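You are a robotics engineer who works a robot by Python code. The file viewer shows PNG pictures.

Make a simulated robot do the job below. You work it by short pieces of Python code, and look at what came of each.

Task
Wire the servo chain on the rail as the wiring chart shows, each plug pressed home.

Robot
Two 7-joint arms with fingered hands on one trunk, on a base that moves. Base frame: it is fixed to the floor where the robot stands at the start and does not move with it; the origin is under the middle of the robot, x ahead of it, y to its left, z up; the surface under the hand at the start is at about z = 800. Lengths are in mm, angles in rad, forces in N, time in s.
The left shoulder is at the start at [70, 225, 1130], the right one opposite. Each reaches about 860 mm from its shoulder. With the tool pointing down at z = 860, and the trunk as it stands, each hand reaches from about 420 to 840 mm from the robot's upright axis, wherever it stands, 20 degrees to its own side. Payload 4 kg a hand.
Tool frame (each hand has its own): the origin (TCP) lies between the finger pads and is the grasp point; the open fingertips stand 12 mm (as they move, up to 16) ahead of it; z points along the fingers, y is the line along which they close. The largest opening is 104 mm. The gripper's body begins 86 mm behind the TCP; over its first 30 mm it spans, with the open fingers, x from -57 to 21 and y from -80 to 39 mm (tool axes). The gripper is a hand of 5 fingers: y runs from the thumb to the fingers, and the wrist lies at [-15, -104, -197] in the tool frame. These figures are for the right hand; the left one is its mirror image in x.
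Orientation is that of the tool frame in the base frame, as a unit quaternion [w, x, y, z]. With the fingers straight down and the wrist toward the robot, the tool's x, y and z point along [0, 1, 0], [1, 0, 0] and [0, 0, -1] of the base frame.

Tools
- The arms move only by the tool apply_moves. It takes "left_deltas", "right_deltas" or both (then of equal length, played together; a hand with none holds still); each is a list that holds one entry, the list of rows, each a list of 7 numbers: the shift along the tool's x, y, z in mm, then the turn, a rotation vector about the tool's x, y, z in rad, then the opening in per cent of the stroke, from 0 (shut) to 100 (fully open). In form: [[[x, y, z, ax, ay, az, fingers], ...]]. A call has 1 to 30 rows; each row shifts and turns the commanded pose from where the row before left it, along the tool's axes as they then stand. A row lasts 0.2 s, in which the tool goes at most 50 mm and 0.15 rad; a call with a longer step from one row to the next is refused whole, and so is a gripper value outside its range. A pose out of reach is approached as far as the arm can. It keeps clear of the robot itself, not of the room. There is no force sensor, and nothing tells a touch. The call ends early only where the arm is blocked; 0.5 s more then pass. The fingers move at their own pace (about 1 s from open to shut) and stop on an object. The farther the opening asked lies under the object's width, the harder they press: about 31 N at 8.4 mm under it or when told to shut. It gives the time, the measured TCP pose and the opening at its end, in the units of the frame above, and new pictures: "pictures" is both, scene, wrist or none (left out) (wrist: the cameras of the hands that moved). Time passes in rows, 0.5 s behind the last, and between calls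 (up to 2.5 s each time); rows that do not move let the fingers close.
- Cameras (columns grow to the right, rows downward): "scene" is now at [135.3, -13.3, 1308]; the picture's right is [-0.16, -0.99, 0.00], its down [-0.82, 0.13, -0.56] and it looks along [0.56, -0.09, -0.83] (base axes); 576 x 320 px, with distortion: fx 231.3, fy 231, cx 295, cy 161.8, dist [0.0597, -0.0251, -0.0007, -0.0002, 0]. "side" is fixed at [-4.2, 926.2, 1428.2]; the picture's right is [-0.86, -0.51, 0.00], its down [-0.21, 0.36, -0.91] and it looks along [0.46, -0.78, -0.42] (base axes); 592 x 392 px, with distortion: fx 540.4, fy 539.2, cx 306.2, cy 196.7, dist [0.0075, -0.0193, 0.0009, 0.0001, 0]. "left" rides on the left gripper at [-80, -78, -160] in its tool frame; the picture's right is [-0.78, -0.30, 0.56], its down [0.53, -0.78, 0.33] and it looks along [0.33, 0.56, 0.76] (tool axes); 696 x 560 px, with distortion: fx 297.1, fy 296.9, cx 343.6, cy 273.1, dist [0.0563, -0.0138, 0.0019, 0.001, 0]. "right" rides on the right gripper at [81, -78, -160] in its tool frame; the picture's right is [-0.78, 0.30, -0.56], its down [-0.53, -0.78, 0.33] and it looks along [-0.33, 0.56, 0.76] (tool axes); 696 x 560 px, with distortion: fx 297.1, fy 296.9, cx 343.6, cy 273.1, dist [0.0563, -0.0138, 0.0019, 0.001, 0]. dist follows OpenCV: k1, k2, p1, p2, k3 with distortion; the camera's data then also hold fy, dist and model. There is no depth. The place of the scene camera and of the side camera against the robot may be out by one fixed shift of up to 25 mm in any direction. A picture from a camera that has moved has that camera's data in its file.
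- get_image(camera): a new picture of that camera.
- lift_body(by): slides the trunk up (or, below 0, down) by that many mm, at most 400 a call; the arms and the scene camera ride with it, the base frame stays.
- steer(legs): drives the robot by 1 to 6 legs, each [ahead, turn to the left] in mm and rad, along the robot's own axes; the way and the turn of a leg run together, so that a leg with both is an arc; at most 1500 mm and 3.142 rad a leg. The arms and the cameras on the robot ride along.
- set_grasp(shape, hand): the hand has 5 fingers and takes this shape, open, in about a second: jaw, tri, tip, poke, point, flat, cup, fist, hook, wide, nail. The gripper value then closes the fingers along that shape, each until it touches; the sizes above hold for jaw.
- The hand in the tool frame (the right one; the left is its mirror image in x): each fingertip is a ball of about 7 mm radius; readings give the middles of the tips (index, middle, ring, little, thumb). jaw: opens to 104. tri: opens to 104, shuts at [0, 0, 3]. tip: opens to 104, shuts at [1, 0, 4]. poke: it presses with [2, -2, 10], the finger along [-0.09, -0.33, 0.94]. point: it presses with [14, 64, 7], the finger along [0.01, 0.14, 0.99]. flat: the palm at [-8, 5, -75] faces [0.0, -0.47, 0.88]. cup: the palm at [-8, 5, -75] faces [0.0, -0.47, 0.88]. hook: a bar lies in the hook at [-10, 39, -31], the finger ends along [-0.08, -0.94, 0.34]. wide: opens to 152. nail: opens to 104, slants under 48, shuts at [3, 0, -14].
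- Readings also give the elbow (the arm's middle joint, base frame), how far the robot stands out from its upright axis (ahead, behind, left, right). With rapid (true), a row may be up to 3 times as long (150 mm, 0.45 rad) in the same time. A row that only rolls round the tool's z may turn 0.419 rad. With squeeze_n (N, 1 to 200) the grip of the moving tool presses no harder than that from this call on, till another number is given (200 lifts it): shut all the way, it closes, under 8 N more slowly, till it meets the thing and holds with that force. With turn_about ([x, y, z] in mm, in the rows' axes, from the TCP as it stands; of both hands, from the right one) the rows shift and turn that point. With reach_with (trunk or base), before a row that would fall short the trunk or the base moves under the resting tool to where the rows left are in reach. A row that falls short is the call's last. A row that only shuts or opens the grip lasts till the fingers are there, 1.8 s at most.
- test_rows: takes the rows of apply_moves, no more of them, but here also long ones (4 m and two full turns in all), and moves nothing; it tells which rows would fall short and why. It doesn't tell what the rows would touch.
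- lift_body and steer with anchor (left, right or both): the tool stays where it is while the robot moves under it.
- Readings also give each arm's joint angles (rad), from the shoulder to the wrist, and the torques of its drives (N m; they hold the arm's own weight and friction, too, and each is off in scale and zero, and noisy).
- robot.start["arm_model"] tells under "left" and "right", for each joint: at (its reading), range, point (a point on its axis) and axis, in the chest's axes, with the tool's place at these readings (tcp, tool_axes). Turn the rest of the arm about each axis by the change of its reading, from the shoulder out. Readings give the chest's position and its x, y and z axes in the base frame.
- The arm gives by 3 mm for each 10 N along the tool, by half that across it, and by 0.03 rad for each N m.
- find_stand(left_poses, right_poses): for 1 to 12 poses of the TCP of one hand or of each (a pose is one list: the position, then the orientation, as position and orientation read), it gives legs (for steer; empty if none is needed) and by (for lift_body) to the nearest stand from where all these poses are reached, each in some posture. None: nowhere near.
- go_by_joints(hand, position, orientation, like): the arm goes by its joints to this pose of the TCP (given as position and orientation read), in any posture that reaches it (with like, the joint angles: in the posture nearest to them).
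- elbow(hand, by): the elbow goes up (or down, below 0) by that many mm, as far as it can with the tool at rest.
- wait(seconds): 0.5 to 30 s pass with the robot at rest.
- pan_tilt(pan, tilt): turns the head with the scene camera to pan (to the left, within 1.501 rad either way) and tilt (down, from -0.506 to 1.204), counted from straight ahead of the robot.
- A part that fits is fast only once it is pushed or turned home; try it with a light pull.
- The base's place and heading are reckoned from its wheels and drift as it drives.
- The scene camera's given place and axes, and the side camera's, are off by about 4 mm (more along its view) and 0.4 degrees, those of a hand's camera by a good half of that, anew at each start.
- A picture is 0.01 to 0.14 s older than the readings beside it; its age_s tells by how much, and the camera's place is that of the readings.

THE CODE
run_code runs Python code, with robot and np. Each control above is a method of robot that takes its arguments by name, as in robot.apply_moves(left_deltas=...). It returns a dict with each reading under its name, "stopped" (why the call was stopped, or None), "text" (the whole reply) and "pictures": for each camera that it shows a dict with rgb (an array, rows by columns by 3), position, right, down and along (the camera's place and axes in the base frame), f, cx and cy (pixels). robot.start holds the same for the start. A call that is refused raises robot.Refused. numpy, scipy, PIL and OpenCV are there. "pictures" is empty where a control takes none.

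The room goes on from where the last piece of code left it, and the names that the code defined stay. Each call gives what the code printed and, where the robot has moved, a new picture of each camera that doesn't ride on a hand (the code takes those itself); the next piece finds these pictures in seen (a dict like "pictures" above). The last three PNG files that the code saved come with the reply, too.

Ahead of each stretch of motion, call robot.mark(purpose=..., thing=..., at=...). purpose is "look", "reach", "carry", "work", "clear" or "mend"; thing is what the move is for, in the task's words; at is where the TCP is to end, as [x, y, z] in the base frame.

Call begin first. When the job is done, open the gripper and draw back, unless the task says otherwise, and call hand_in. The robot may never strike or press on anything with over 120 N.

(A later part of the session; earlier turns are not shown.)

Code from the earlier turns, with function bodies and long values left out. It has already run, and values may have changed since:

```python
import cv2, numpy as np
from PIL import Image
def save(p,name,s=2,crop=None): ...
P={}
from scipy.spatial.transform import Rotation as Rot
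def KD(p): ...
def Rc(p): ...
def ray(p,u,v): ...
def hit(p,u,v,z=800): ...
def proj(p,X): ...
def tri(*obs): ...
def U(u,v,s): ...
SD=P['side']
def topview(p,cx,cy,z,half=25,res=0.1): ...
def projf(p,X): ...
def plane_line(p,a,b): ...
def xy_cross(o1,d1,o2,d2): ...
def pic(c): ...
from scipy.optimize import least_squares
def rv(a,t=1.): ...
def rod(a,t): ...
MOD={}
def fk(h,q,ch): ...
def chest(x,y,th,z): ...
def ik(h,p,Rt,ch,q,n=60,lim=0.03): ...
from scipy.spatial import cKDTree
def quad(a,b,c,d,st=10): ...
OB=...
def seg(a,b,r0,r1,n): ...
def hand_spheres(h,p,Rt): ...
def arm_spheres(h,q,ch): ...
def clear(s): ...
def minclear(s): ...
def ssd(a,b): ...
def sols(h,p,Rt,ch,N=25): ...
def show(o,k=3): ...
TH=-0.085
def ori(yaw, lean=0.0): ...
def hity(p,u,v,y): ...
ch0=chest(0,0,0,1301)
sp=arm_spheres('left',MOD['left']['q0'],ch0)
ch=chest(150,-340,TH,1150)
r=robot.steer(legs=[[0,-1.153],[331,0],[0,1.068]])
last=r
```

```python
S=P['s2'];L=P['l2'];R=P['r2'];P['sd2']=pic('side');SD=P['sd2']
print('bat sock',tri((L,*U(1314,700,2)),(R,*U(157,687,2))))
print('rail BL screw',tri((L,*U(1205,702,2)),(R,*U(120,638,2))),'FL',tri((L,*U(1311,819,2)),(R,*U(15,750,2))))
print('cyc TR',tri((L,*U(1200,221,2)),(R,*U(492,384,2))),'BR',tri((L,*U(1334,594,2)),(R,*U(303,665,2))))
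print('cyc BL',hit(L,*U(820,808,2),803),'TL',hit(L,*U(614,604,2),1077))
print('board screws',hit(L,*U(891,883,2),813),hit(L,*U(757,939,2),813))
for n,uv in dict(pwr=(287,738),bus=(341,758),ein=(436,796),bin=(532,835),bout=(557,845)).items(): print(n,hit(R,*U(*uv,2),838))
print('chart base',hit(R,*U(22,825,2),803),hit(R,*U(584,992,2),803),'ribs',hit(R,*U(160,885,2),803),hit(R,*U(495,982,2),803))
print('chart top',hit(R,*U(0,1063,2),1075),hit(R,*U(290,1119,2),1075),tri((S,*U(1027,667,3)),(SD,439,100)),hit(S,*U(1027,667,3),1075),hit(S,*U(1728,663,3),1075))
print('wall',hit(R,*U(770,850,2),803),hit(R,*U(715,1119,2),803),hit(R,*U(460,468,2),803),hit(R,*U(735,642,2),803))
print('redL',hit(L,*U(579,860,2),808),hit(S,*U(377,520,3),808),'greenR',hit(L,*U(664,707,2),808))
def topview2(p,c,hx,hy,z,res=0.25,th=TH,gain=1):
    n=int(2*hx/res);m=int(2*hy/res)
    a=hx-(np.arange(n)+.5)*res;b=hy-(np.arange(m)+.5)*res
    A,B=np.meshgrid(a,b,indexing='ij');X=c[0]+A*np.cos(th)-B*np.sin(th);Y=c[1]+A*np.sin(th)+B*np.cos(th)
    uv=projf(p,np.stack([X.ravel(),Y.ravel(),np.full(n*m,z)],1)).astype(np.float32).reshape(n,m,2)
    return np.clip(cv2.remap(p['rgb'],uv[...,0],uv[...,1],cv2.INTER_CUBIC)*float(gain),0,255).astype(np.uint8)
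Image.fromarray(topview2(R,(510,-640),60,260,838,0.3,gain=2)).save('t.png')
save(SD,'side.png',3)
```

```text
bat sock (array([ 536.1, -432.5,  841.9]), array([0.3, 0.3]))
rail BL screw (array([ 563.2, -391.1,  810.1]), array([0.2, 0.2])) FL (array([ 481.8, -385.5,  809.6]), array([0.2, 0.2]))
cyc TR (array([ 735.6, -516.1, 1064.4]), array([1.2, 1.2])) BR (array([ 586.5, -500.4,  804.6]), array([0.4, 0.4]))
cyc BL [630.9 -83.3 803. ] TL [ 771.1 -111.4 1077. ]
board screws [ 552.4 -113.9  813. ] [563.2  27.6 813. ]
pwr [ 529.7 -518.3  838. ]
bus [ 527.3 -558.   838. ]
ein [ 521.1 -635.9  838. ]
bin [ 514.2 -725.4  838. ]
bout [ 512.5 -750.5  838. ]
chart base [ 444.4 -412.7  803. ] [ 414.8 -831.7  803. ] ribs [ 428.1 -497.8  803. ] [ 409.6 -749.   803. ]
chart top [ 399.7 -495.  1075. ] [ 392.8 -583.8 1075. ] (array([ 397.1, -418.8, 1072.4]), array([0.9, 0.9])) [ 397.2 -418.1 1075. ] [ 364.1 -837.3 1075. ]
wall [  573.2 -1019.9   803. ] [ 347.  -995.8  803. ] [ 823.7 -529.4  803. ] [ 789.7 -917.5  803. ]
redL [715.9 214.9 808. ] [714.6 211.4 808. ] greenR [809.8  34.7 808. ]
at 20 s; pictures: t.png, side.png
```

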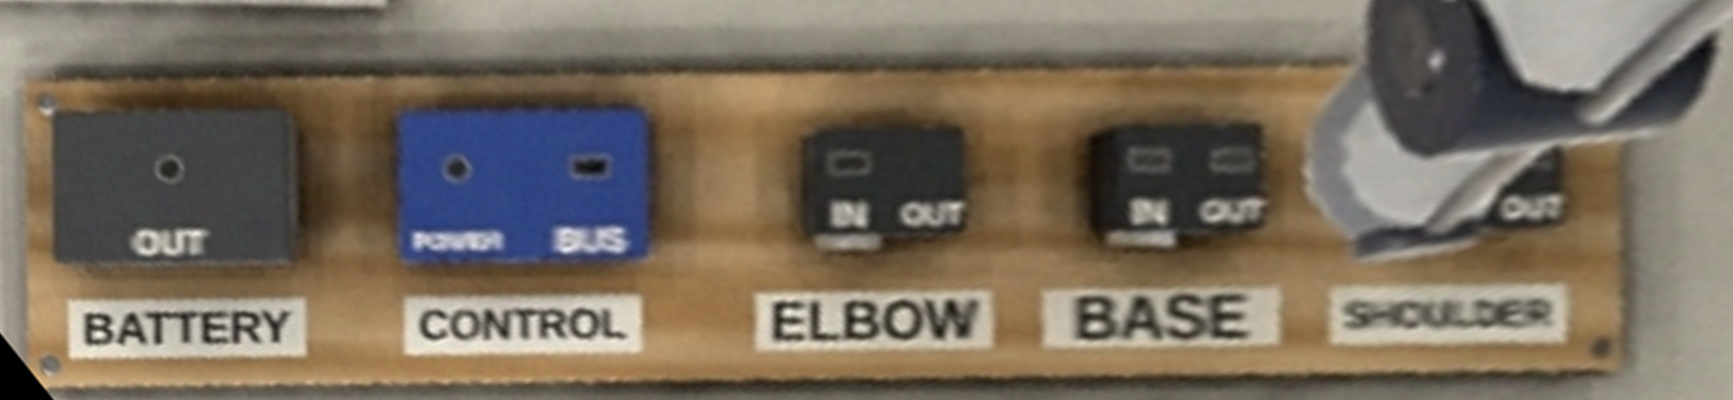

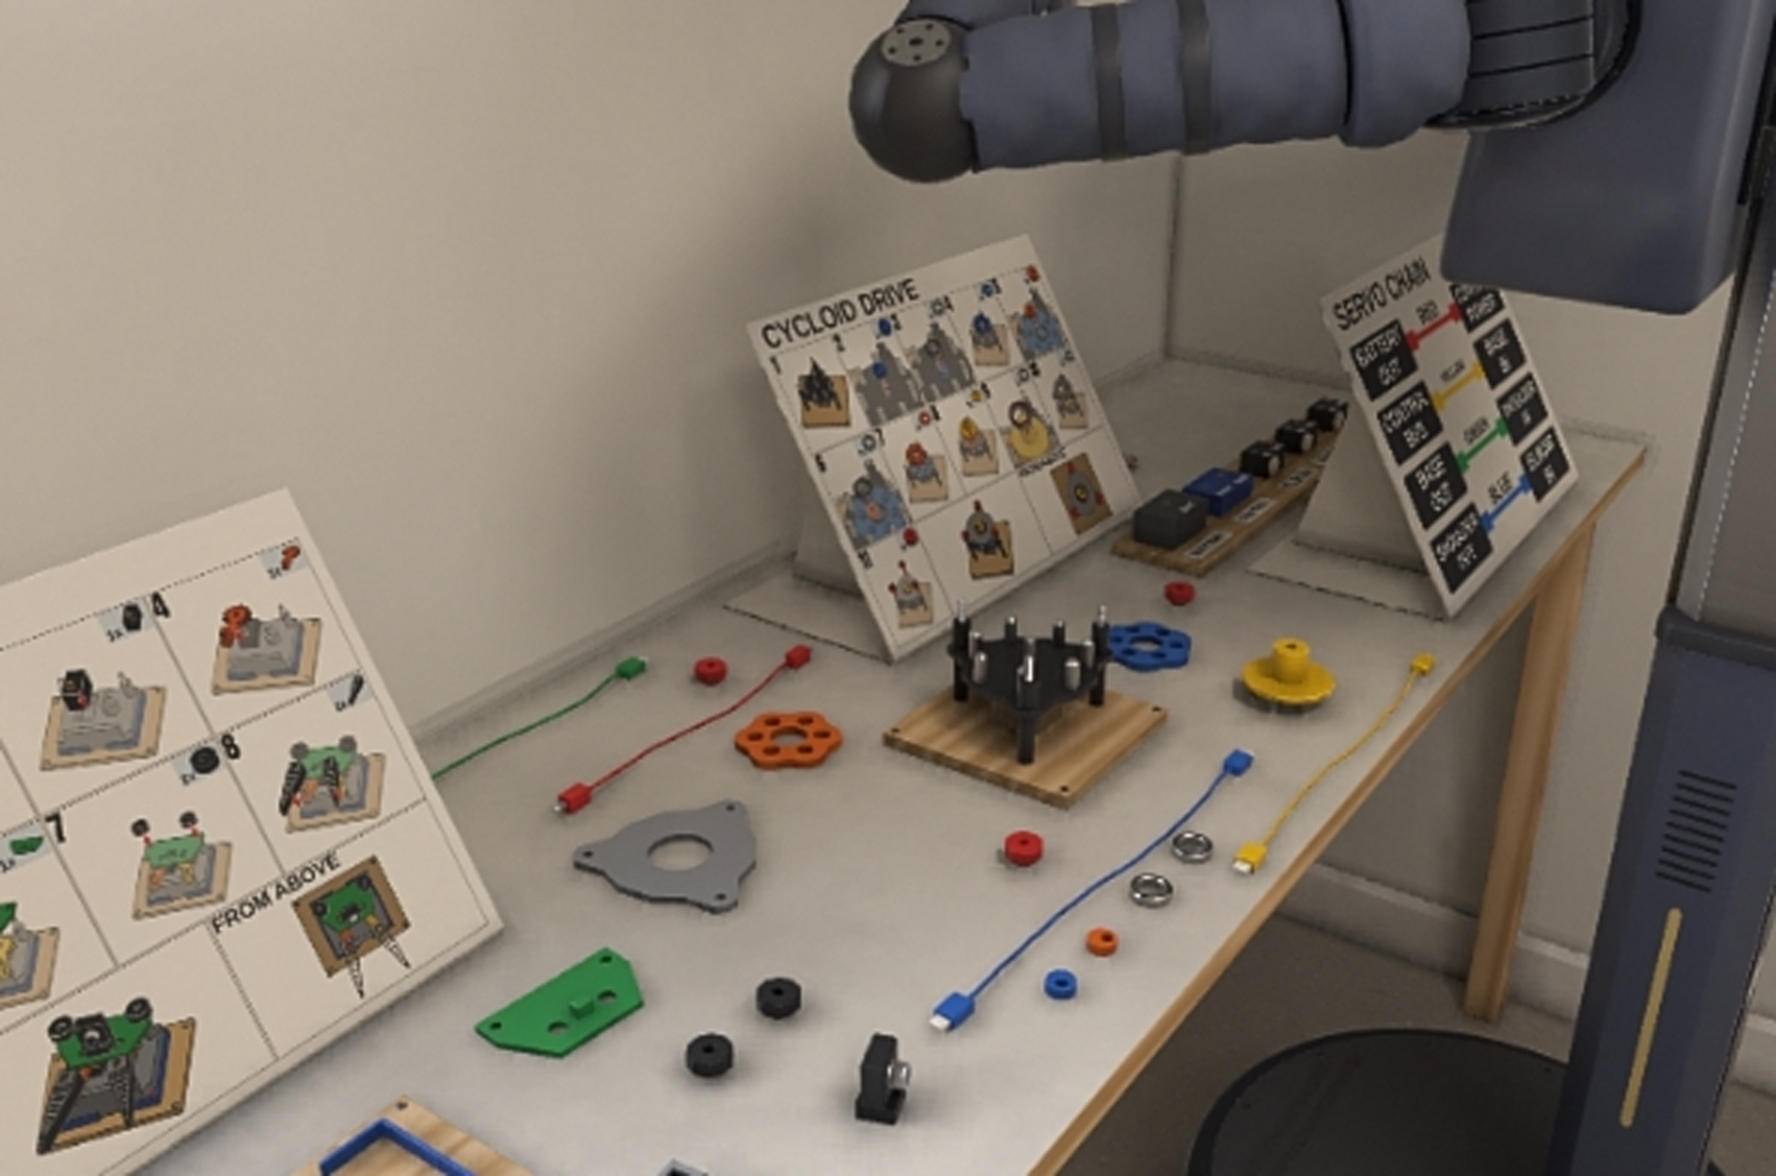

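```python
from scipy.interpolate import CubicSpline,PchipInterpolator
from scipy.spatial.transform import RotationSpline,Slerp
OB['chart']=np.vstack([quad((258,-400,800),(222,-830,800),(364,-840,1075),(399,-414,1075)),quad((432,-497,800),(400,-497,800),(380,-497,1060),(395,-497,1060)),quad((412,-749,800),(380,-749,800),(360,-749,1060),(375,-749,1060))])
OB['cyc']=quad((630,-80,800),(584,-502,800),(733,-518,1070),(771,-100,1070))
OB['wallR']=quad((-400,-935,600),(790,-1040,600),(790,-1040,1800),(-400,-935,1800),15)
OB['wallB']=quad((778,-1040,800),(915,600,800),(915,600,1800),(778,-1040,1800),15)
OBT={k:cKDTree(v) for k,v in OB.items()}
TH=-0.077
def q2R(q): return Rot.from_quat([q[1],q[2],q[3],q[0]]).as_matrix()
def R2q(M):
    x,y,z,w=Rot.from_matrix(M).as_quat();return [w,x,y,z]
def pose(h,r=None):
    r=r or last;return np.array(r[h+'_position'],float),q2R(r[h+'_orientation'])
def curchest(r=None):
    r=r or last;return (np.array(r['chest position']),np.array(r['chest axes']).T)
GR={'left':100.,'right':100.}
def curve(h,wps,start=None):
    p0,R0=start or pose(h)
    ps=[p0]+[np.array(w[0],float) for w in wps];Rs=[R0]+[w[1] for w in wps]
    gs=[GR[h]]
    for w in wps: gs.append(w[2] if len(w)>2 and w[2] is not None else gs[-1])
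    d=[max(np.linalg.norm(ps[i+1]-ps[i])/50,Rot.from_matrix(Rs[i].T@Rs[i+1]).magnitude()/0.15,1e-3) for i in range(len(wps))]
    return ps,Rs,gs,np.array(d)
def mkrows(plans,speed=0.85,nmin=2,ease=0.3,n=None):
    # plans: {hand:[(p,R,g),...]}; hands with the same number of waypoints pass them together
    C={h:curve(h,w) for h,w in plans.items()}
    same=len({len(w) for w in plans.values()})==1
    dm=np.max([c[3] for c in C.values()],0) if same else None
    F={}
    for h,(ps,Rs,gs,d) in C.items():
        d=dm if same else d;t=np.r_[0,np.cumsum(d)]/d.sum()
        F[h]=(PchipInterpolator(t,np.array(ps)),(RotationSpline if len(Rs)>2 else Slerp)(t,Rot.from_matrix(np.array(Rs))),lambda s,t=t,gs=gs:np.interp(s,t,gs))
    for N in range(n or nmin,200):
        u=(np.arange(N)+.5)/N;v=np.minimum(1,np.minimum(u,1-u)/ease+0.15) if ease else np.ones(N);s=np.clip(np.r_[0,np.cumsum(v)]/v.sum(),0,1)
        rows={};tr={};ok=True
        for h,(fp,fr,fg) in F.items():
            p=fp(s);M=fr(s).as_matrix();g=fg(s)
            rw=[list(M[i].T@(p[i+1]-p[i]))+list(Rot.from_matrix(M[i].T@M[i+1]).as_rotvec())+[float(g[i+1])] for i in range(N)]
            a=np.array(rw);ok&=np.linalg.norm(a[:,:3],axis=1).max()<=50*speed and np.linalg.norm(a[:,3:6],axis=1).max()<=0.15*max(speed,0.3)
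            rows[h]=[[float(x) for x in r_] for r_ in rw];tr[h]=(p,M)
        if ok:return rows,tr
def check(tr,verbose=True):
    ch=curchest();N=len(next(iter(tr.values()))[0]);q={h:np.array(last[h+'_joint angles']) for h in ('left','right')}
    worst={h:(1e9,) for h in q};mut=1e9;err=0;low={h:1e9 for h in q}
    for i in range(N):
        sp={}
        for h in q:
            if h in tr:
                q[h],e=ik(h,tr[h][0][i],tr[h][1][i],ch,q[h],30,0.0);err=max(err,e)
            sp[h]=arm_spheres(h,q[h],ch);worst[h]=min(worst[h],minclear(sp[h])+(i,));low[h]=min(low[h],(sp[h][:,2]-sp[h][:,3]).min())
        mut=min(mut,ssd(sp['left'],sp['right']))
    if verbose:
        print('rows',N-1,'ikerr',round(err,4),'mutual',round(mut))
        for h in tr:print(' ',h,'clear',worst[h],'low',round(low[h]),'q',np.round(q[h],2).tolist(),'elbow',fk(h,q[h],ch)[2][3])
    return min(w[0] for w in worst.values()),mut,err
def test(plans,**k):
    rows,tr=mkrows(plans,**k);check(tr)
    a={h+'_deltas':[r_[:30]] for h,r_ in rows.items()}
    t=robot.test_rows(**a)['text'];print('\n'.join(l for l in t.split('\n') if 'fingertips' not in l))
LOG=[]
def status(hs=('left','right')):
    for h in hs:print(h,last[h+'_position'],'open',last[h+'_opening'],'q',last[h+'_joint angles'],'elb',last[h+'_elbow'])
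def send(rows,**k):
    global last
    N=len(next(iter(rows.values())));parts=int(np.ceil(N/30));sz=int(np.ceil(N/parts))
    for j in range(0,N,sz):
        last=robot.apply_moves(**{h+'_deltas':[r_[j:j+sz]] for h,r_ in rows.items()},**k);LOG.append(last)
        for h in rows:GR[h]=rows[h][min(j+sz,N)-1][6]
        if last['stopped']:print('STOPPED',last['stopped'],last['text'][:600]);return False
    return True
def go(plans,sq=None,**k):
    rows,tr=mkrows(plans,**k)
    ok=send(rows,**({'squeeze_n':sq} if sq else {}))
    for h in plans:
        p,M=pose(h);print(h,'err',p-tr[h][0][-1],(np.degrees(Rot.from_matrix(M@tr[h][1][-1].T).as_rotvec())).round(2).tolist())
    status(plans.keys());return ok
SHOTS=[]
def shot(h,name=None):
    p=pic(h);p=dict(p);p['hand']=h;p['tcp']=pose(h);p['id']=len(SHOTS);p['tips']=np.array(last[h+'_fingertips']);SHOTS.append(p);return p
for h,k in (('left','l2'),('right','r2')):
    p=dict(P[k]);p['hand']=h;p['tcp']=pose(h);p['id']=len(SHOTS);SHOTS.append(p)
    print(h,'mount',(p['position']-p['tcp'][0])@p['tcp'][1],(p['tcp'][1].T@Rc(p)).T.round(4).tolist())
    pp,RR,_,_=fk(h,last[h+'_joint angles'],curchest());print(pp,last[h+'_position'])
test({'left':[((640,40,1130),ori(0,-15),60),((690,195,930),ori(0,-45),36)]})
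```

```text
left mount [ -78.8  -78.2 -160.3] [[-0.7754, -0.2965, 0.5575], [0.5351, -0.7773, 0.3309], [0.3353, 0.5549, 0.7614]]
[ 605.9 -233.8 1241.4] [605.9, -234.2, 1241.0]
right mount [  81.8  -76.2 -159.8] [[-0.7759, 0.2975, -0.5564], [-0.5354, -0.7769, 0.3313], [-0.3337, 0.5549, 0.762]]
[ 546.1 -605.  1236. ] [545.3, -606.0, 1234.8]
rows 18 ikerr 0.0001 mutual 162
  left clear (98, 'drive', 18) low 920 q [0.61, 1.23, -1.14, 1.68, 0.1, -1.07, 0.76] elbow [ 332.   206.7 1219.9]
every row is in reach
at 22 s; pictures: scene, side
```

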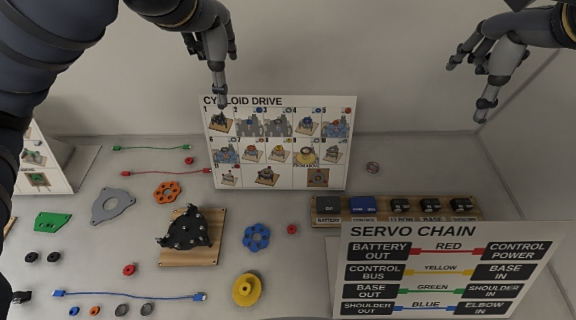

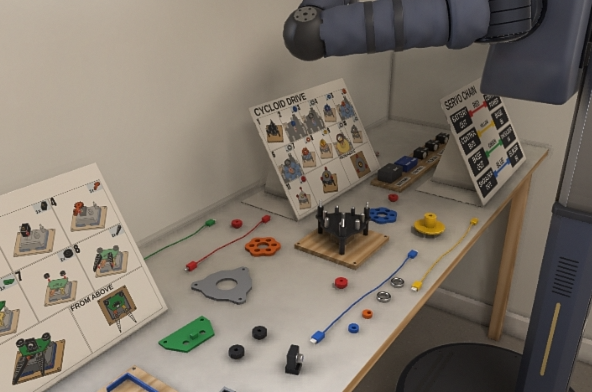

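```python
robot.mark(purpose='reach',thing='red cable, left plug',at=[713,211,810])
go({'left':[((640,40,1130),ori(0,-15),60),((700,200,900),ori(0,-45),36)]})
a=shot('left');print(last['left_fingertips'],(a['position']-a['tcp'][0])@a['tcp'][1]);save(a,'l.png',2)
```

```text
left err [1.1 1.1 0.8] [-0.07, 0.12, -0.1]
left [701.1, 201.1, 900.8] open 36.7 q [0.874, 1.187, -1.527, 1.564, 0.091, -0.995, 0.918] elb [362.2, 199.1, 1232.6]
[[0.7, 25.2, 4.3], [9.3, -3.0, -46.6], [25.2, -6.9, -55.1], [36.3, -8.2, -61.8], [-0.3, -27.0, 3.4]] [ -79.7  -78.7 -160.4]
at 27 s; pictures: scene, side, l.png
```

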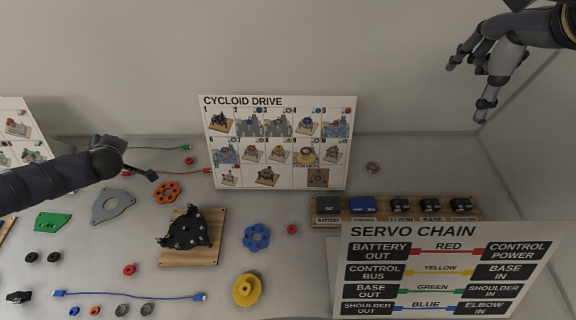

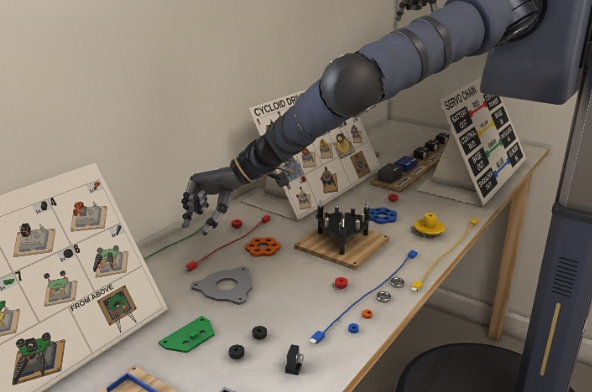

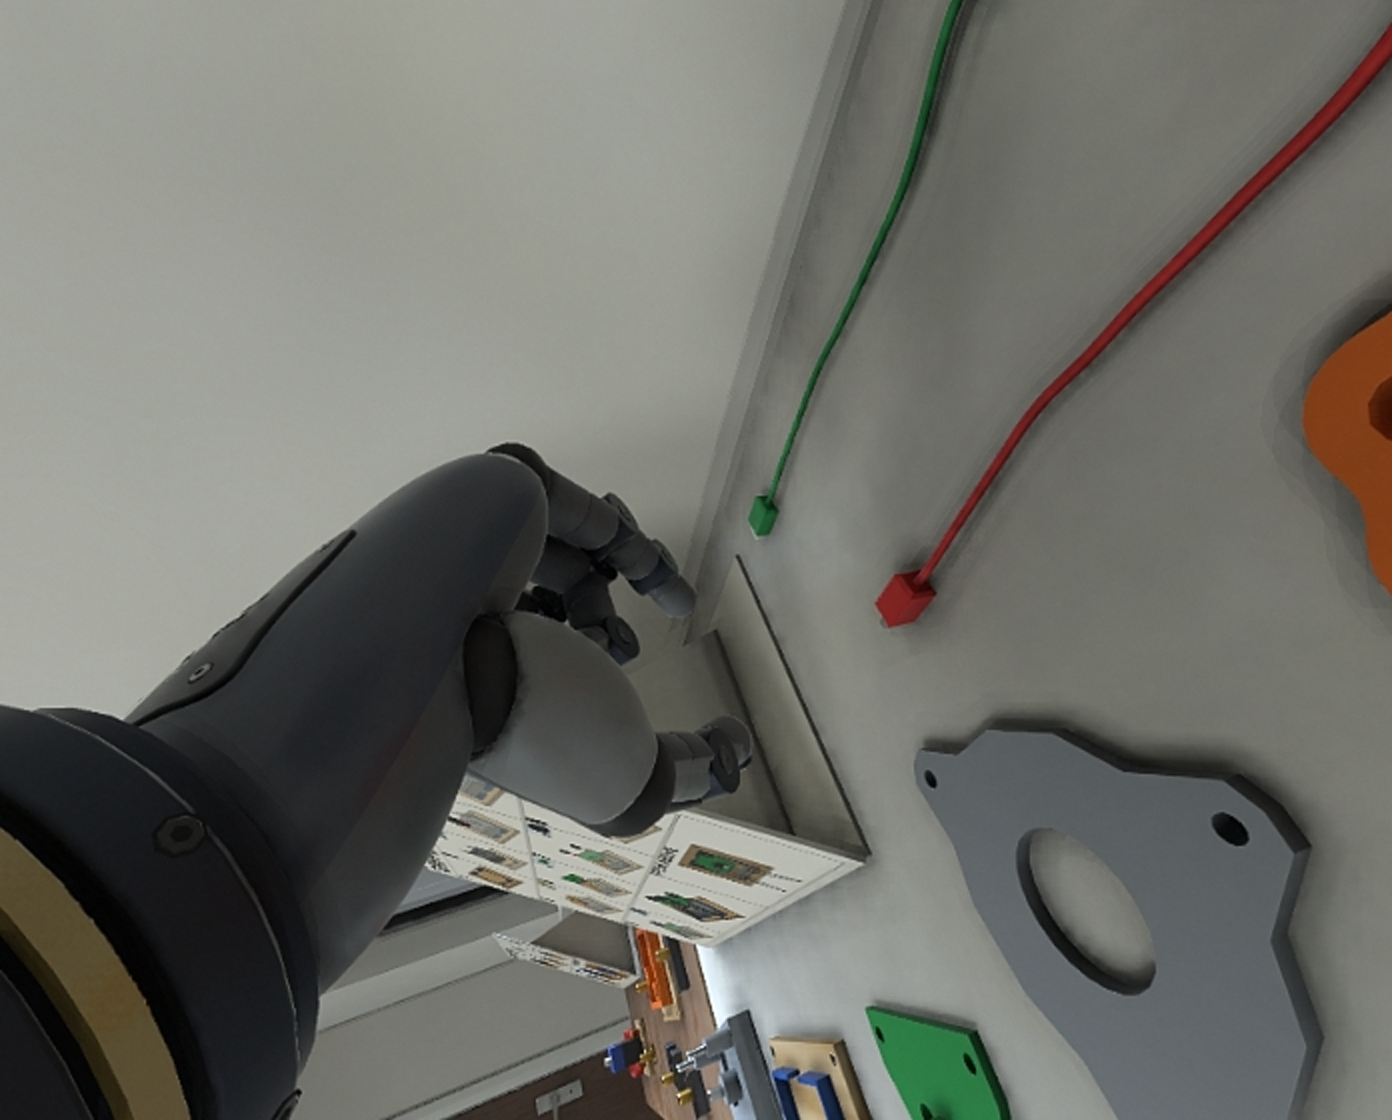

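```python
def zoom(p,c,half=30,s=12,gain=1.,lines=None,pts=None,ticks=True,gamma=1.):
    if len(c)==3:c=projf(p,c)[0]
    u0=int(round(c[0]))-half;v0=int(round(c[1]))-half
    M=np.array([[s,0,-u0*s+s/2-.5],[0,s,-v0*s+s/2-.5]],float)
    im=cv2.warpAffine(p['rgb'],M,(2*half*s,2*half*s),flags=cv2.INTER_CUBIC)
    im=(255*np.clip(im/255.*gain,0,1)**gamma).astype(np.uint8).copy()
    f=lambda X:(projf(p,X)-[u0,v0])*s+s/2-.5
    for l in lines or []:
        col=(0,255,255)
        if isinstance(l,tuple):l,col=l
        cv2.polylines(im,[np.round(f(l)*8).astype(np.int32)],False,col,1,cv2.LINE_AA,3)
    for X in pts or []:
        q=f(X)[0];cv2.drawMarker(im,(int(round(q[0])),int(round(q[1]))),(255,0,255),cv2.MARKER_CROSS,10,1)
    if ticks:
        for u in range(u0+(-u0)%10,u0+2*half,10):
            x=int((u-u0)*s+s/2);cv2.line(im,(x,0),(x,6),(255,255,0));cv2.putText(im,str(u),(x-12,18),0,0.4,(255,255,0))
        for v in range(v0+(-v0)%10,v0+2*half,10):
            y=int((v-v0)*s+s/2);cv2.line(im,(0,y),(6,y),(255,255,0));cv2.putText(im,str(v),(8,y+4),0,0.4,(255,255,0))
    return im
def sheet(ims,name='t.png',cols=3):
    h=max(i.shape[0] for i in ims);w=max(i.shape[1] for i in ims);rows=(len(ims)+cols-1)//cols;cols=min(cols,len(ims))
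    o=np.zeros((rows*h,cols*w,3),np.uint8)
    for k,i in enumerate(ims):o[k//cols*h:k//cols*h+i.shape[0],k%cols*w:k%cols*w+i.shape[1]]=i
    Image.fromarray(o).save(name)
# plug frame: origin at the middle of the body's front face, x = width, y = thickness, z = toward the tip
def boxl(w,t,z0,z1):
    c=np.array([[-1,-1],[1,-1],[1,1],[-1,1],[-1,-1]])*[w/2,t/2]
    return [np.c_[c,np.full(5,z)] for z in (z0,z1)]+[np.array([[*c[i],z0],[*c[i],z1]]) for i in range(4)]
def cyll(r,z0,z1):
    a=np.linspace(0,2*np.pi,25);return [np.c_[r*np.cos(a),r*np.sin(a),np.full(25,z)] for z in (z0,z1)]
DIM={'red':dict(w=12,t=12,l=20,r=2.75,tl=9),'jst':dict(w=14,t=10,l=20,tw=9.8,tt=4.5,tl=7)}
def plugl(kind,p,M):
    d=DIM[kind];ls=boxl(d['w'],d['t'],-d['l'],0)+(cyll(d['r'],0,d['tl']) if kind=='red' else boxl(d['tw'],d['tt'],0,d['tl']))
    return [l@M.T+p for l in ls]
def flat(yaw):
    a=np.array([np.cos(yaw),np.sin(yaw),0]);t=np.array([0,0,1.]);return np.array([np.cross(t,a),t,a]).T
print(tri((a,*U(905,599,2)),(SHOTS[0],*U(579,860,2))),hit(a,*U(905,599,2),806))
sheet([zoom(a,(452,299),25,16,1.5),zoom(a,(381,257),25,16,1.5)])
```

```text
(array([716.9, 218.1, 804.6]), array([0.2, 0.2])) [715.9 216.8 806. ]
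at 27 s; pictures: t.png
```

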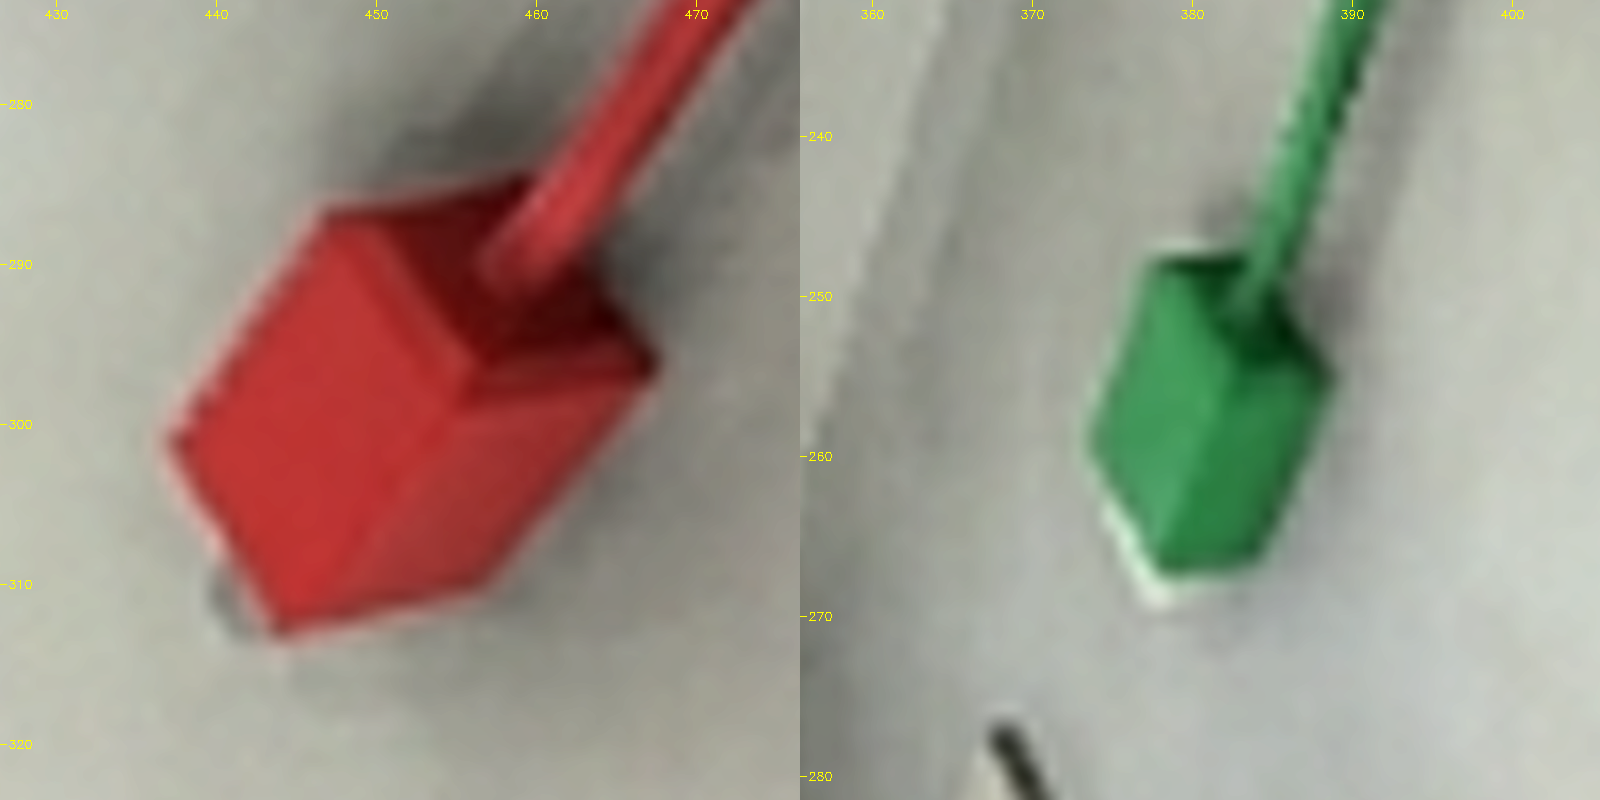

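```python
def fitflat(p,obs,x0,z0=800,dims=None):
    def f(x):
        w,t,l=dims or x[3:6];M=flat(x[2]);o=np.array([x[0],x[1],z0+t/2])
        X=np.array([[c[0]*w/2,c[1]*t/2,-c[2]*l] for c,_ in obs])@M.T+o
        return (projf(p,X)-np.array([u for _,u in obs])).ravel()
    s=least_squares(f,x0);print(np.round(s.x,3).tolist(),'rms',np.sqrt(np.mean(s.fun**2)).round(2));return s.x
xr=fitflat(a,[((-1,1,0),(436.6,301)),((1,1,0),(443.7,313.6)),((1,-1,0),(456.8,310.3)),((1,-1,1),(467.9,296.5)),((-1,1,1),(447,286.3)),((1,1,1),(455.5,298.5))],[716,226,1.5,12,10,20])
xg=fitflat(a,[((-1,1,0),(373.4,259)),((1,1,0),(378,267.8)),((1,-1,0),(384.3,266.8)),((1,-1,1),(389,255)),((-1,1,1),(377.5,247.6)),((1,1,1),(382.6,255.5))],[830,290,1.5,12,10,20])
```

```text
[717.086, 227.282, 1.515, 12.192, 12.072, 20.883] rms 0.28
[831.602, 291.998, 1.523, 14.339, 8.687, 21.295] rms 0.23
at 27 s; pictures: none, as the robot has not moved
```

```python
M=flat(xr[2]);pf=np.array([xr[0],xr[1],806.]);g=pf-12*M[:,2];g[2]=808.2
Rg=ori(np.degrees(xr[2]-np.pi/2-TH),-45);tg=g-Rg@np.array([0,-0.7,4]);print(tg)
go({'left':[(tg+[0,-2,30],Rg,30),(tg,Rg,28)]},speed=0.5)
b=shot('left');print(last['left_fingertips'],(b['position']-b['tcp'][0])@b['tcp'][1])
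DIM['red'].update(l=20.8);DIM['jst'].update(t=9,l=20.8)
def tipsw(h):
    p,M=pose(h);t=np.array(last[h+'_fingertips']);return [p+M@t[0],p+M@t[4]]
print(tipsw('left'))
sheet([zoom(b,g,45,10,1.5,plugl('red',pf,M),tipsw('left'))])
```

```text
[717.  212.4 811. ]
left err [0.2 1.  0.1] [0.08, -0.08, 0.01]
left [717.2, 213.4, 811.1] open 30.6 q [0.757, 0.967, -1.515, 1.187, -0.023, -0.846, 1.047] elb [386.7, 156.5, 1173.0]
[[-0.2, 20.6, 3.9], [9.3, -3.0, -46.6], [24.8, -7.1, -56.0], [36.3, -8.2, -61.8], [-0.1, -22.3, 3.2]] [ -79.9  -79.1 -160.5]
[array([737.9, 214.9, 808.2]), array([695.1, 216.8, 808.7])]
at 31 s; pictures: scene, side, t.png
```

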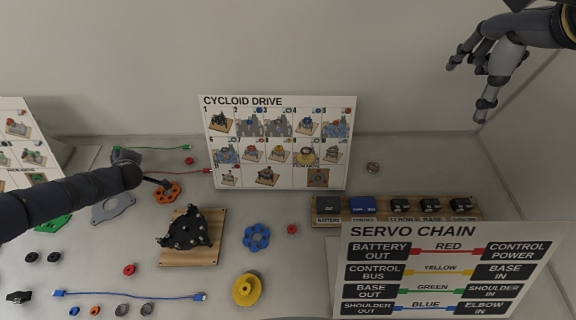

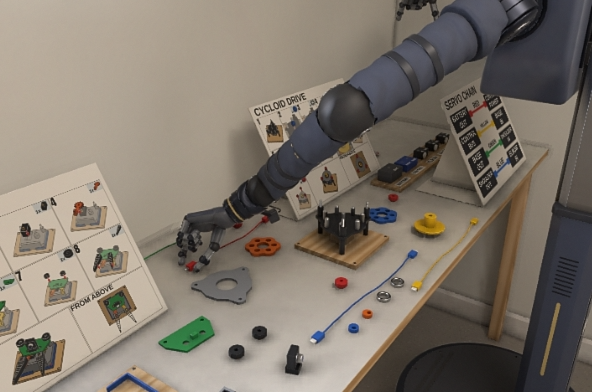

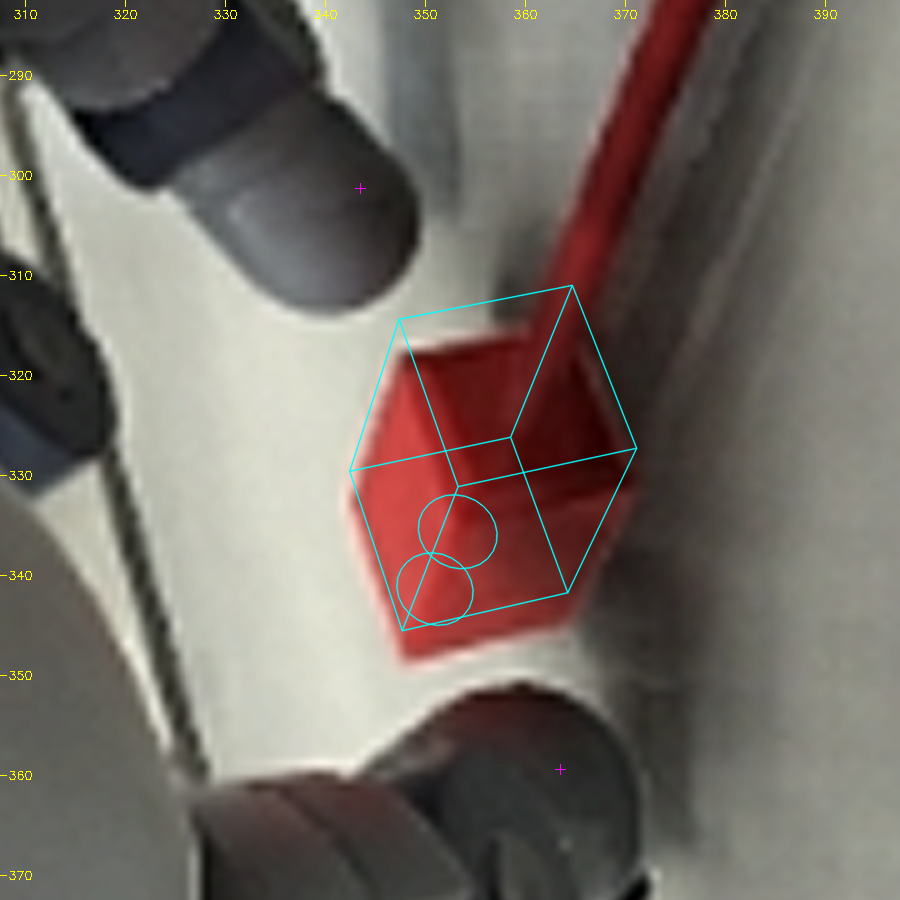

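```python
oa=[((-1,1,0),(436.6,301)),((1,1,0),(443.7,313.6)),((1,-1,0),(456.8,310.3)),((1,-1,1),(467.9,296.5)),((-1,1,1),(447,286.3)),((1,1,1),(455.5,298.5))]
ob=[((-1,1,0),(342.5,332.5)),((1,1,0),(348.2,348.7)),((1,-1,0),(365,345)),((1,-1,1),(371.2,330.8)),((-1,1,1),(347.5,317.7)),((1,1,1),(353.5,334.5))]
def f(x):
    w,t,l=x[4:7];M=flat(x[3]);o=x[:3];e=[]
    for p,obs in ((a,oa),(b,ob)):
        X=np.array([[c[0]*w/2,c[1]*t/2,-c[2]*l] for c,_ in obs])@M.T+o
        e.append((projf(p,X)-np.array([u for _,u in obs])).ravel())
    return np.concatenate(e)
s=least_squares(f,[717,227,806,1.5,12,12,21]);print(s.x.round(2).tolist(),s.fun.std())
ti,tt=tipsw('left')
for X,uv in ((ti,(340.3,304.5)),(tt,(359.5,362.5))):
    o,d=ray(b,*uv);Y=o+d*((X-o)@d);print(X,Y,(Y-X)@b['tcp'][1])
pp,RR,_,_=fk('left',last['left_joint angles'],curchest());print(pp)
save(b,'l.png',2)
```

```text
[715.36, 226.56, 806.83, 1.52, 12.09, 11.96, 20.49] 0.9989254622397707
[737.9 214.9 808.2] [736.8 216.4 810.7] [ 2.8 -1.2 -0.7]
[695.1 216.8 808.7] [694.3 218.  811.4] [ 2.7 -0.8 -1.1]
[717.1 211.7 811.3]
at 31 s; pictures: l.png
```

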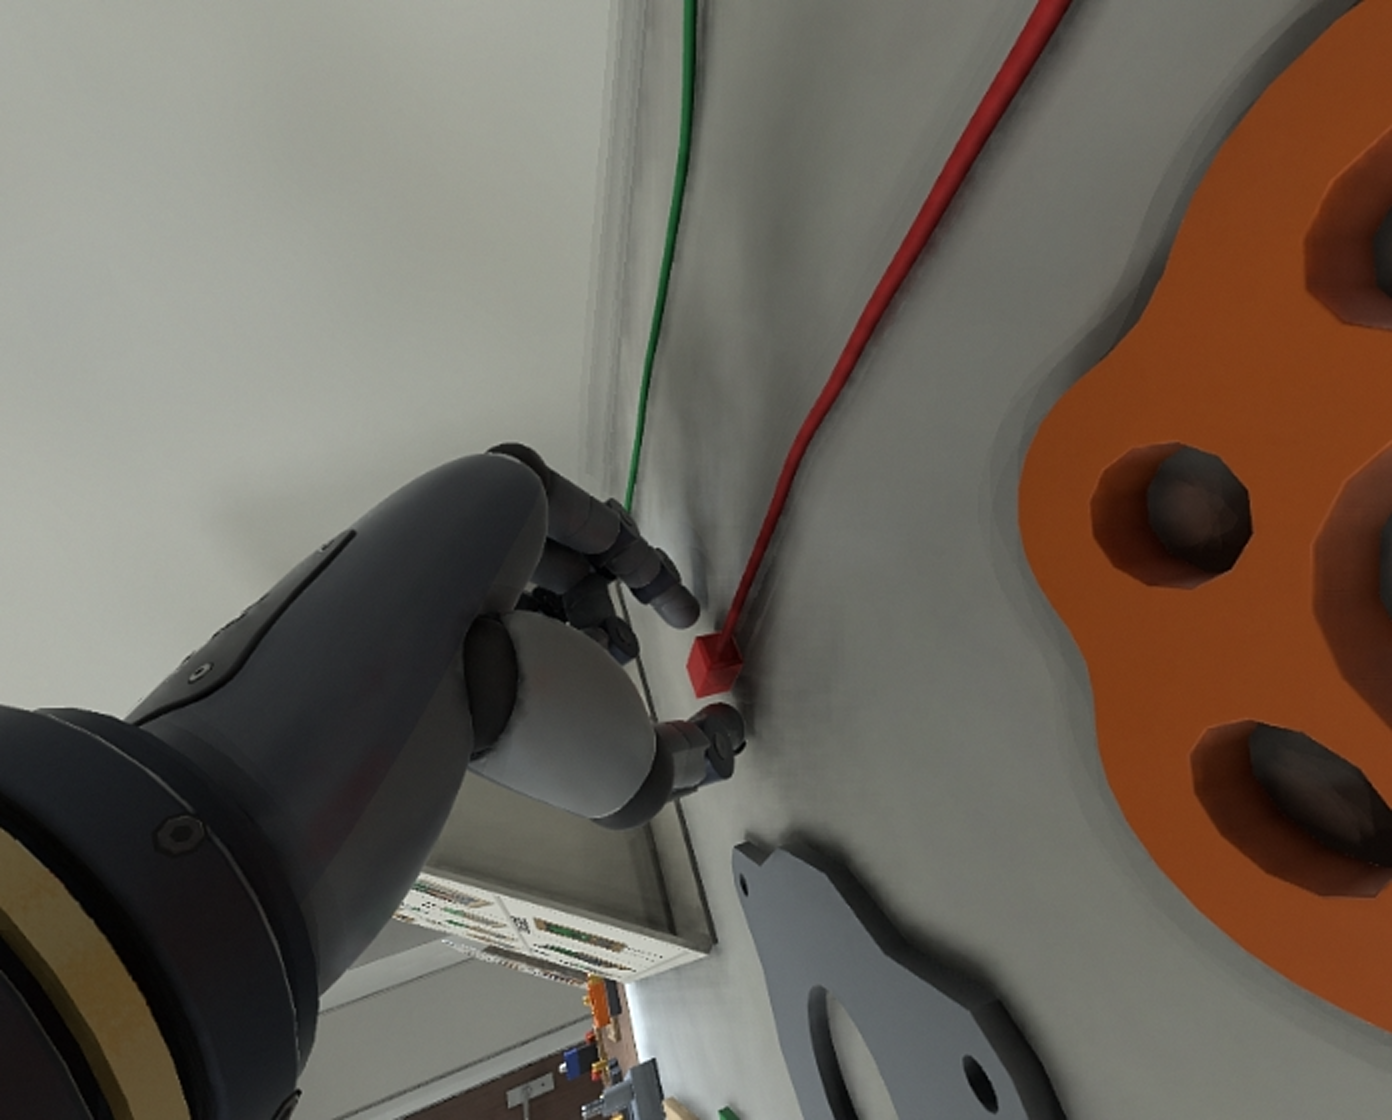

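```python
def rel(h,d,w=None):
    p,M=pose(h);return (p+np.array(d,float),M if w is None else rv(w)@M)
def grip(h,g,sq=None,n=1):
    send({h:[[0,0,0,0,0,0,float(g)]]*n},**({'squeeze_n':sq} if sq else {}));print(h,'opening',last[h+'_opening'],last[h+'_fingertips'][0],last[h+'_fingertips'][4],last[h+'_position'])
go({'left':[rel('left',[0,-2,-2.5])+(22,)]},nmin=2)
grip('left',0,sq=30)
robot.mark(purpose='carry',thing='red cable',at=[560,-330,1230])
go({'left':[rel('left',[0,-15,70])]},speed=0.5)
c=shot('left')
sheet([zoom(c,(352,332),45,10,1.5),zoom(pic('side'),(220,240),75,6)])
```

```text
left err [-1.2 -1.9  1. ] [0.0, -0.0, 0.0]
left [716.0, 209.5, 809.6] open 21.8 q [0.752, 0.962, -1.513, 1.185, -0.03, -0.85, 1.052] elb [390.3, 155.9, 1171.1]
left opening 15.3 [-1.3, 11.5, 2.2] [-0.1, -8.8, 0.9] [716.0, 210.3, 809.1]
left err [ 0.9  0.2 -1.2] [-0.1, 0.2, 0.17]
left [716.9, 195.5, 877.9] open 13.4 q [0.848, 1.093, -1.508, 1.443, 0.08, -0.984, 0.93] elb [376.9, 178.6, 1209.9]
at 37 s; pictures: scene, side, t.png
```

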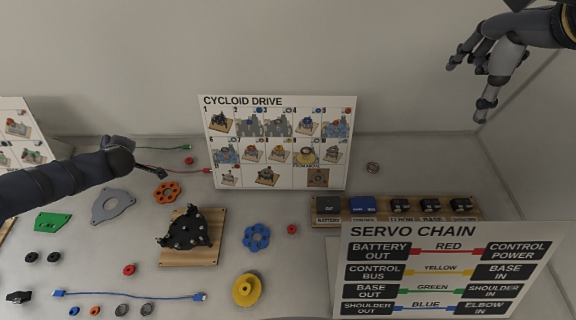

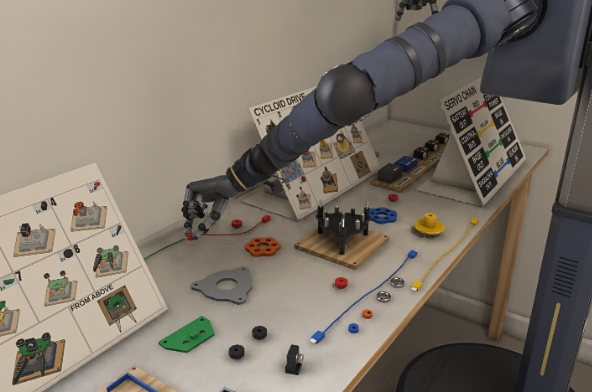

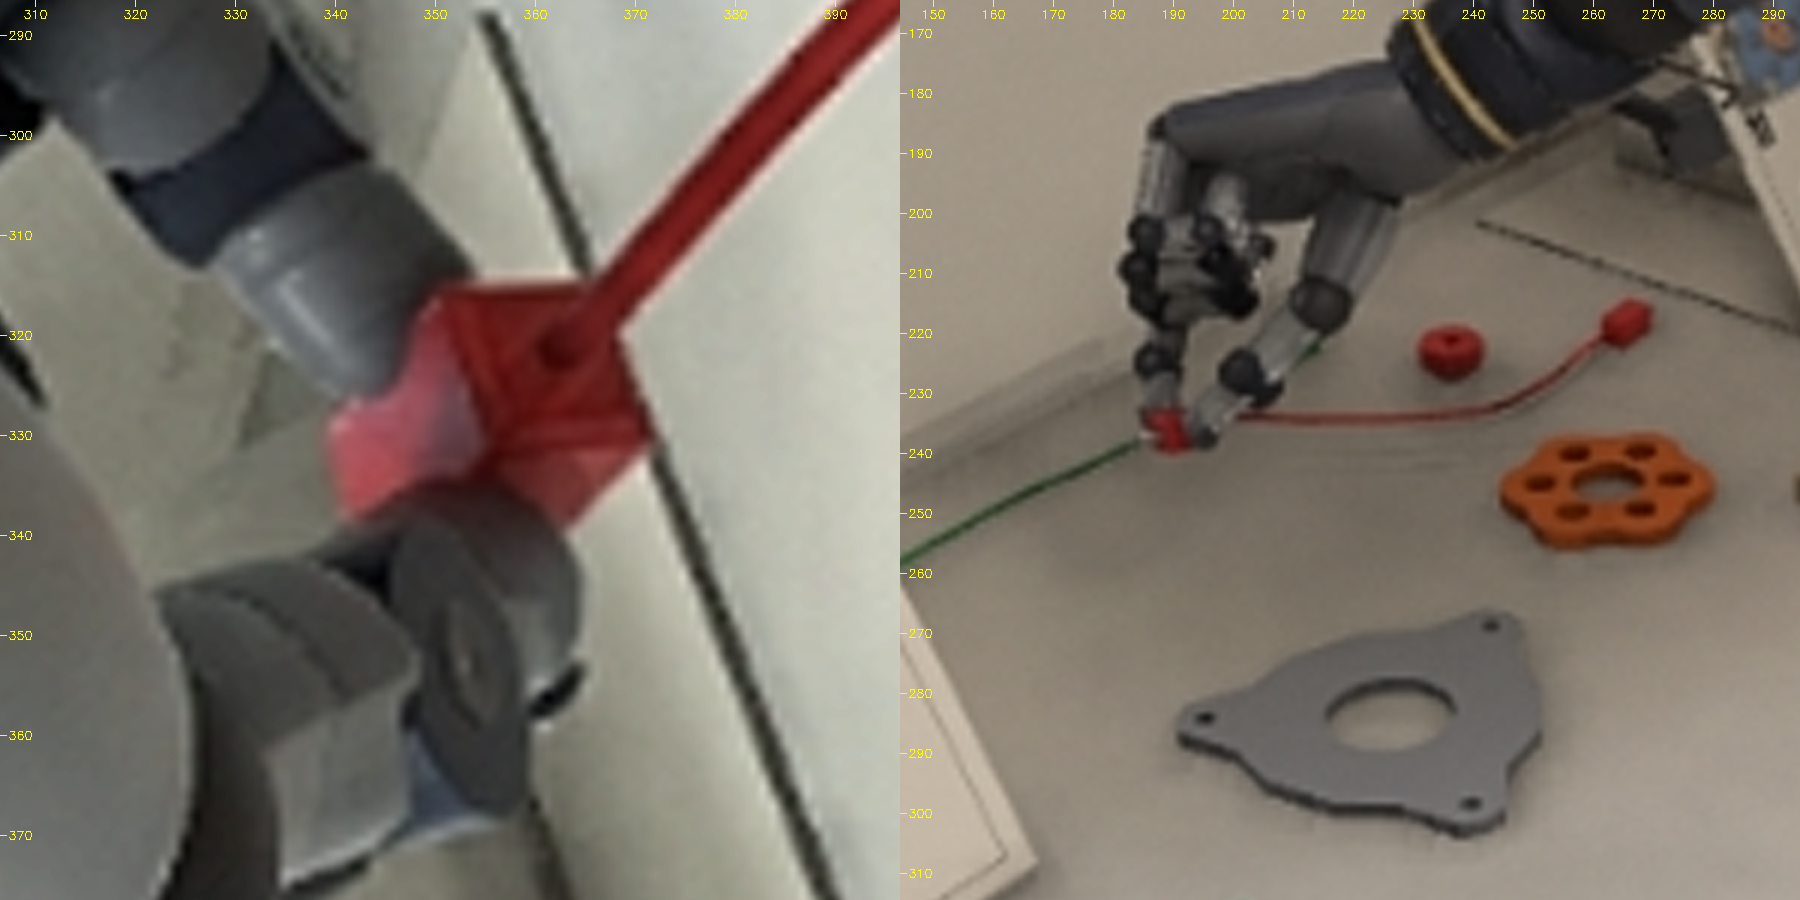

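```python
def fitplug(views,kind,p0,M0,wp=0.01,wr=0.3):
    d=DIM[kind]
    def f(x):
        M=rv(x[3:6])@M0;o=p0+x[:3];e=[x[:3]*wp,x[3:6]*wr]
        for p,obs in views:
            X=np.array([[c[0]*d['w']/2,c[1]*d['t']/2,-c[2]*d['l']] for c,_ in obs])@M.T+o
            e.append((projf(p,X)-np.array([u for _,u in obs])).ravel())
        return np.concatenate(e)
    s=least_squares(f,np.zeros(6));return p0+s.x[:3],rv(s.x[3:6])@M0,s.fun[6:].std()
oc=[((-1,1,1),(350.3,315.3)),((-1,-1,1),(365.5,314.7)),((1,-1,1),(371.8,331)),((1,1,1),(355.5,332)),((-1,1,0),(338.5,329))]
p1,M1,e=fitplug([(c,oc)],'red',pf+[0,-17,68],M,wp=0.3);print(p1,M1.round(2).tolist(),e)
c2=shot('left')
sheet([zoom(c2,(352,332),45,10,1.5,plugl('red',p1,M1))]);save(c2,'l.png',2)
print(robot.get_image(camera='left')['text'])
```

```text
[717.9 211.8 874.8] [[-0.99, 0.01, 0.12], [0.12, -0.23, 0.97], [0.04, 0.97, 0.22]] 0.36051849459924684
taken
at 41 s; pictures: t.png, l.png
```

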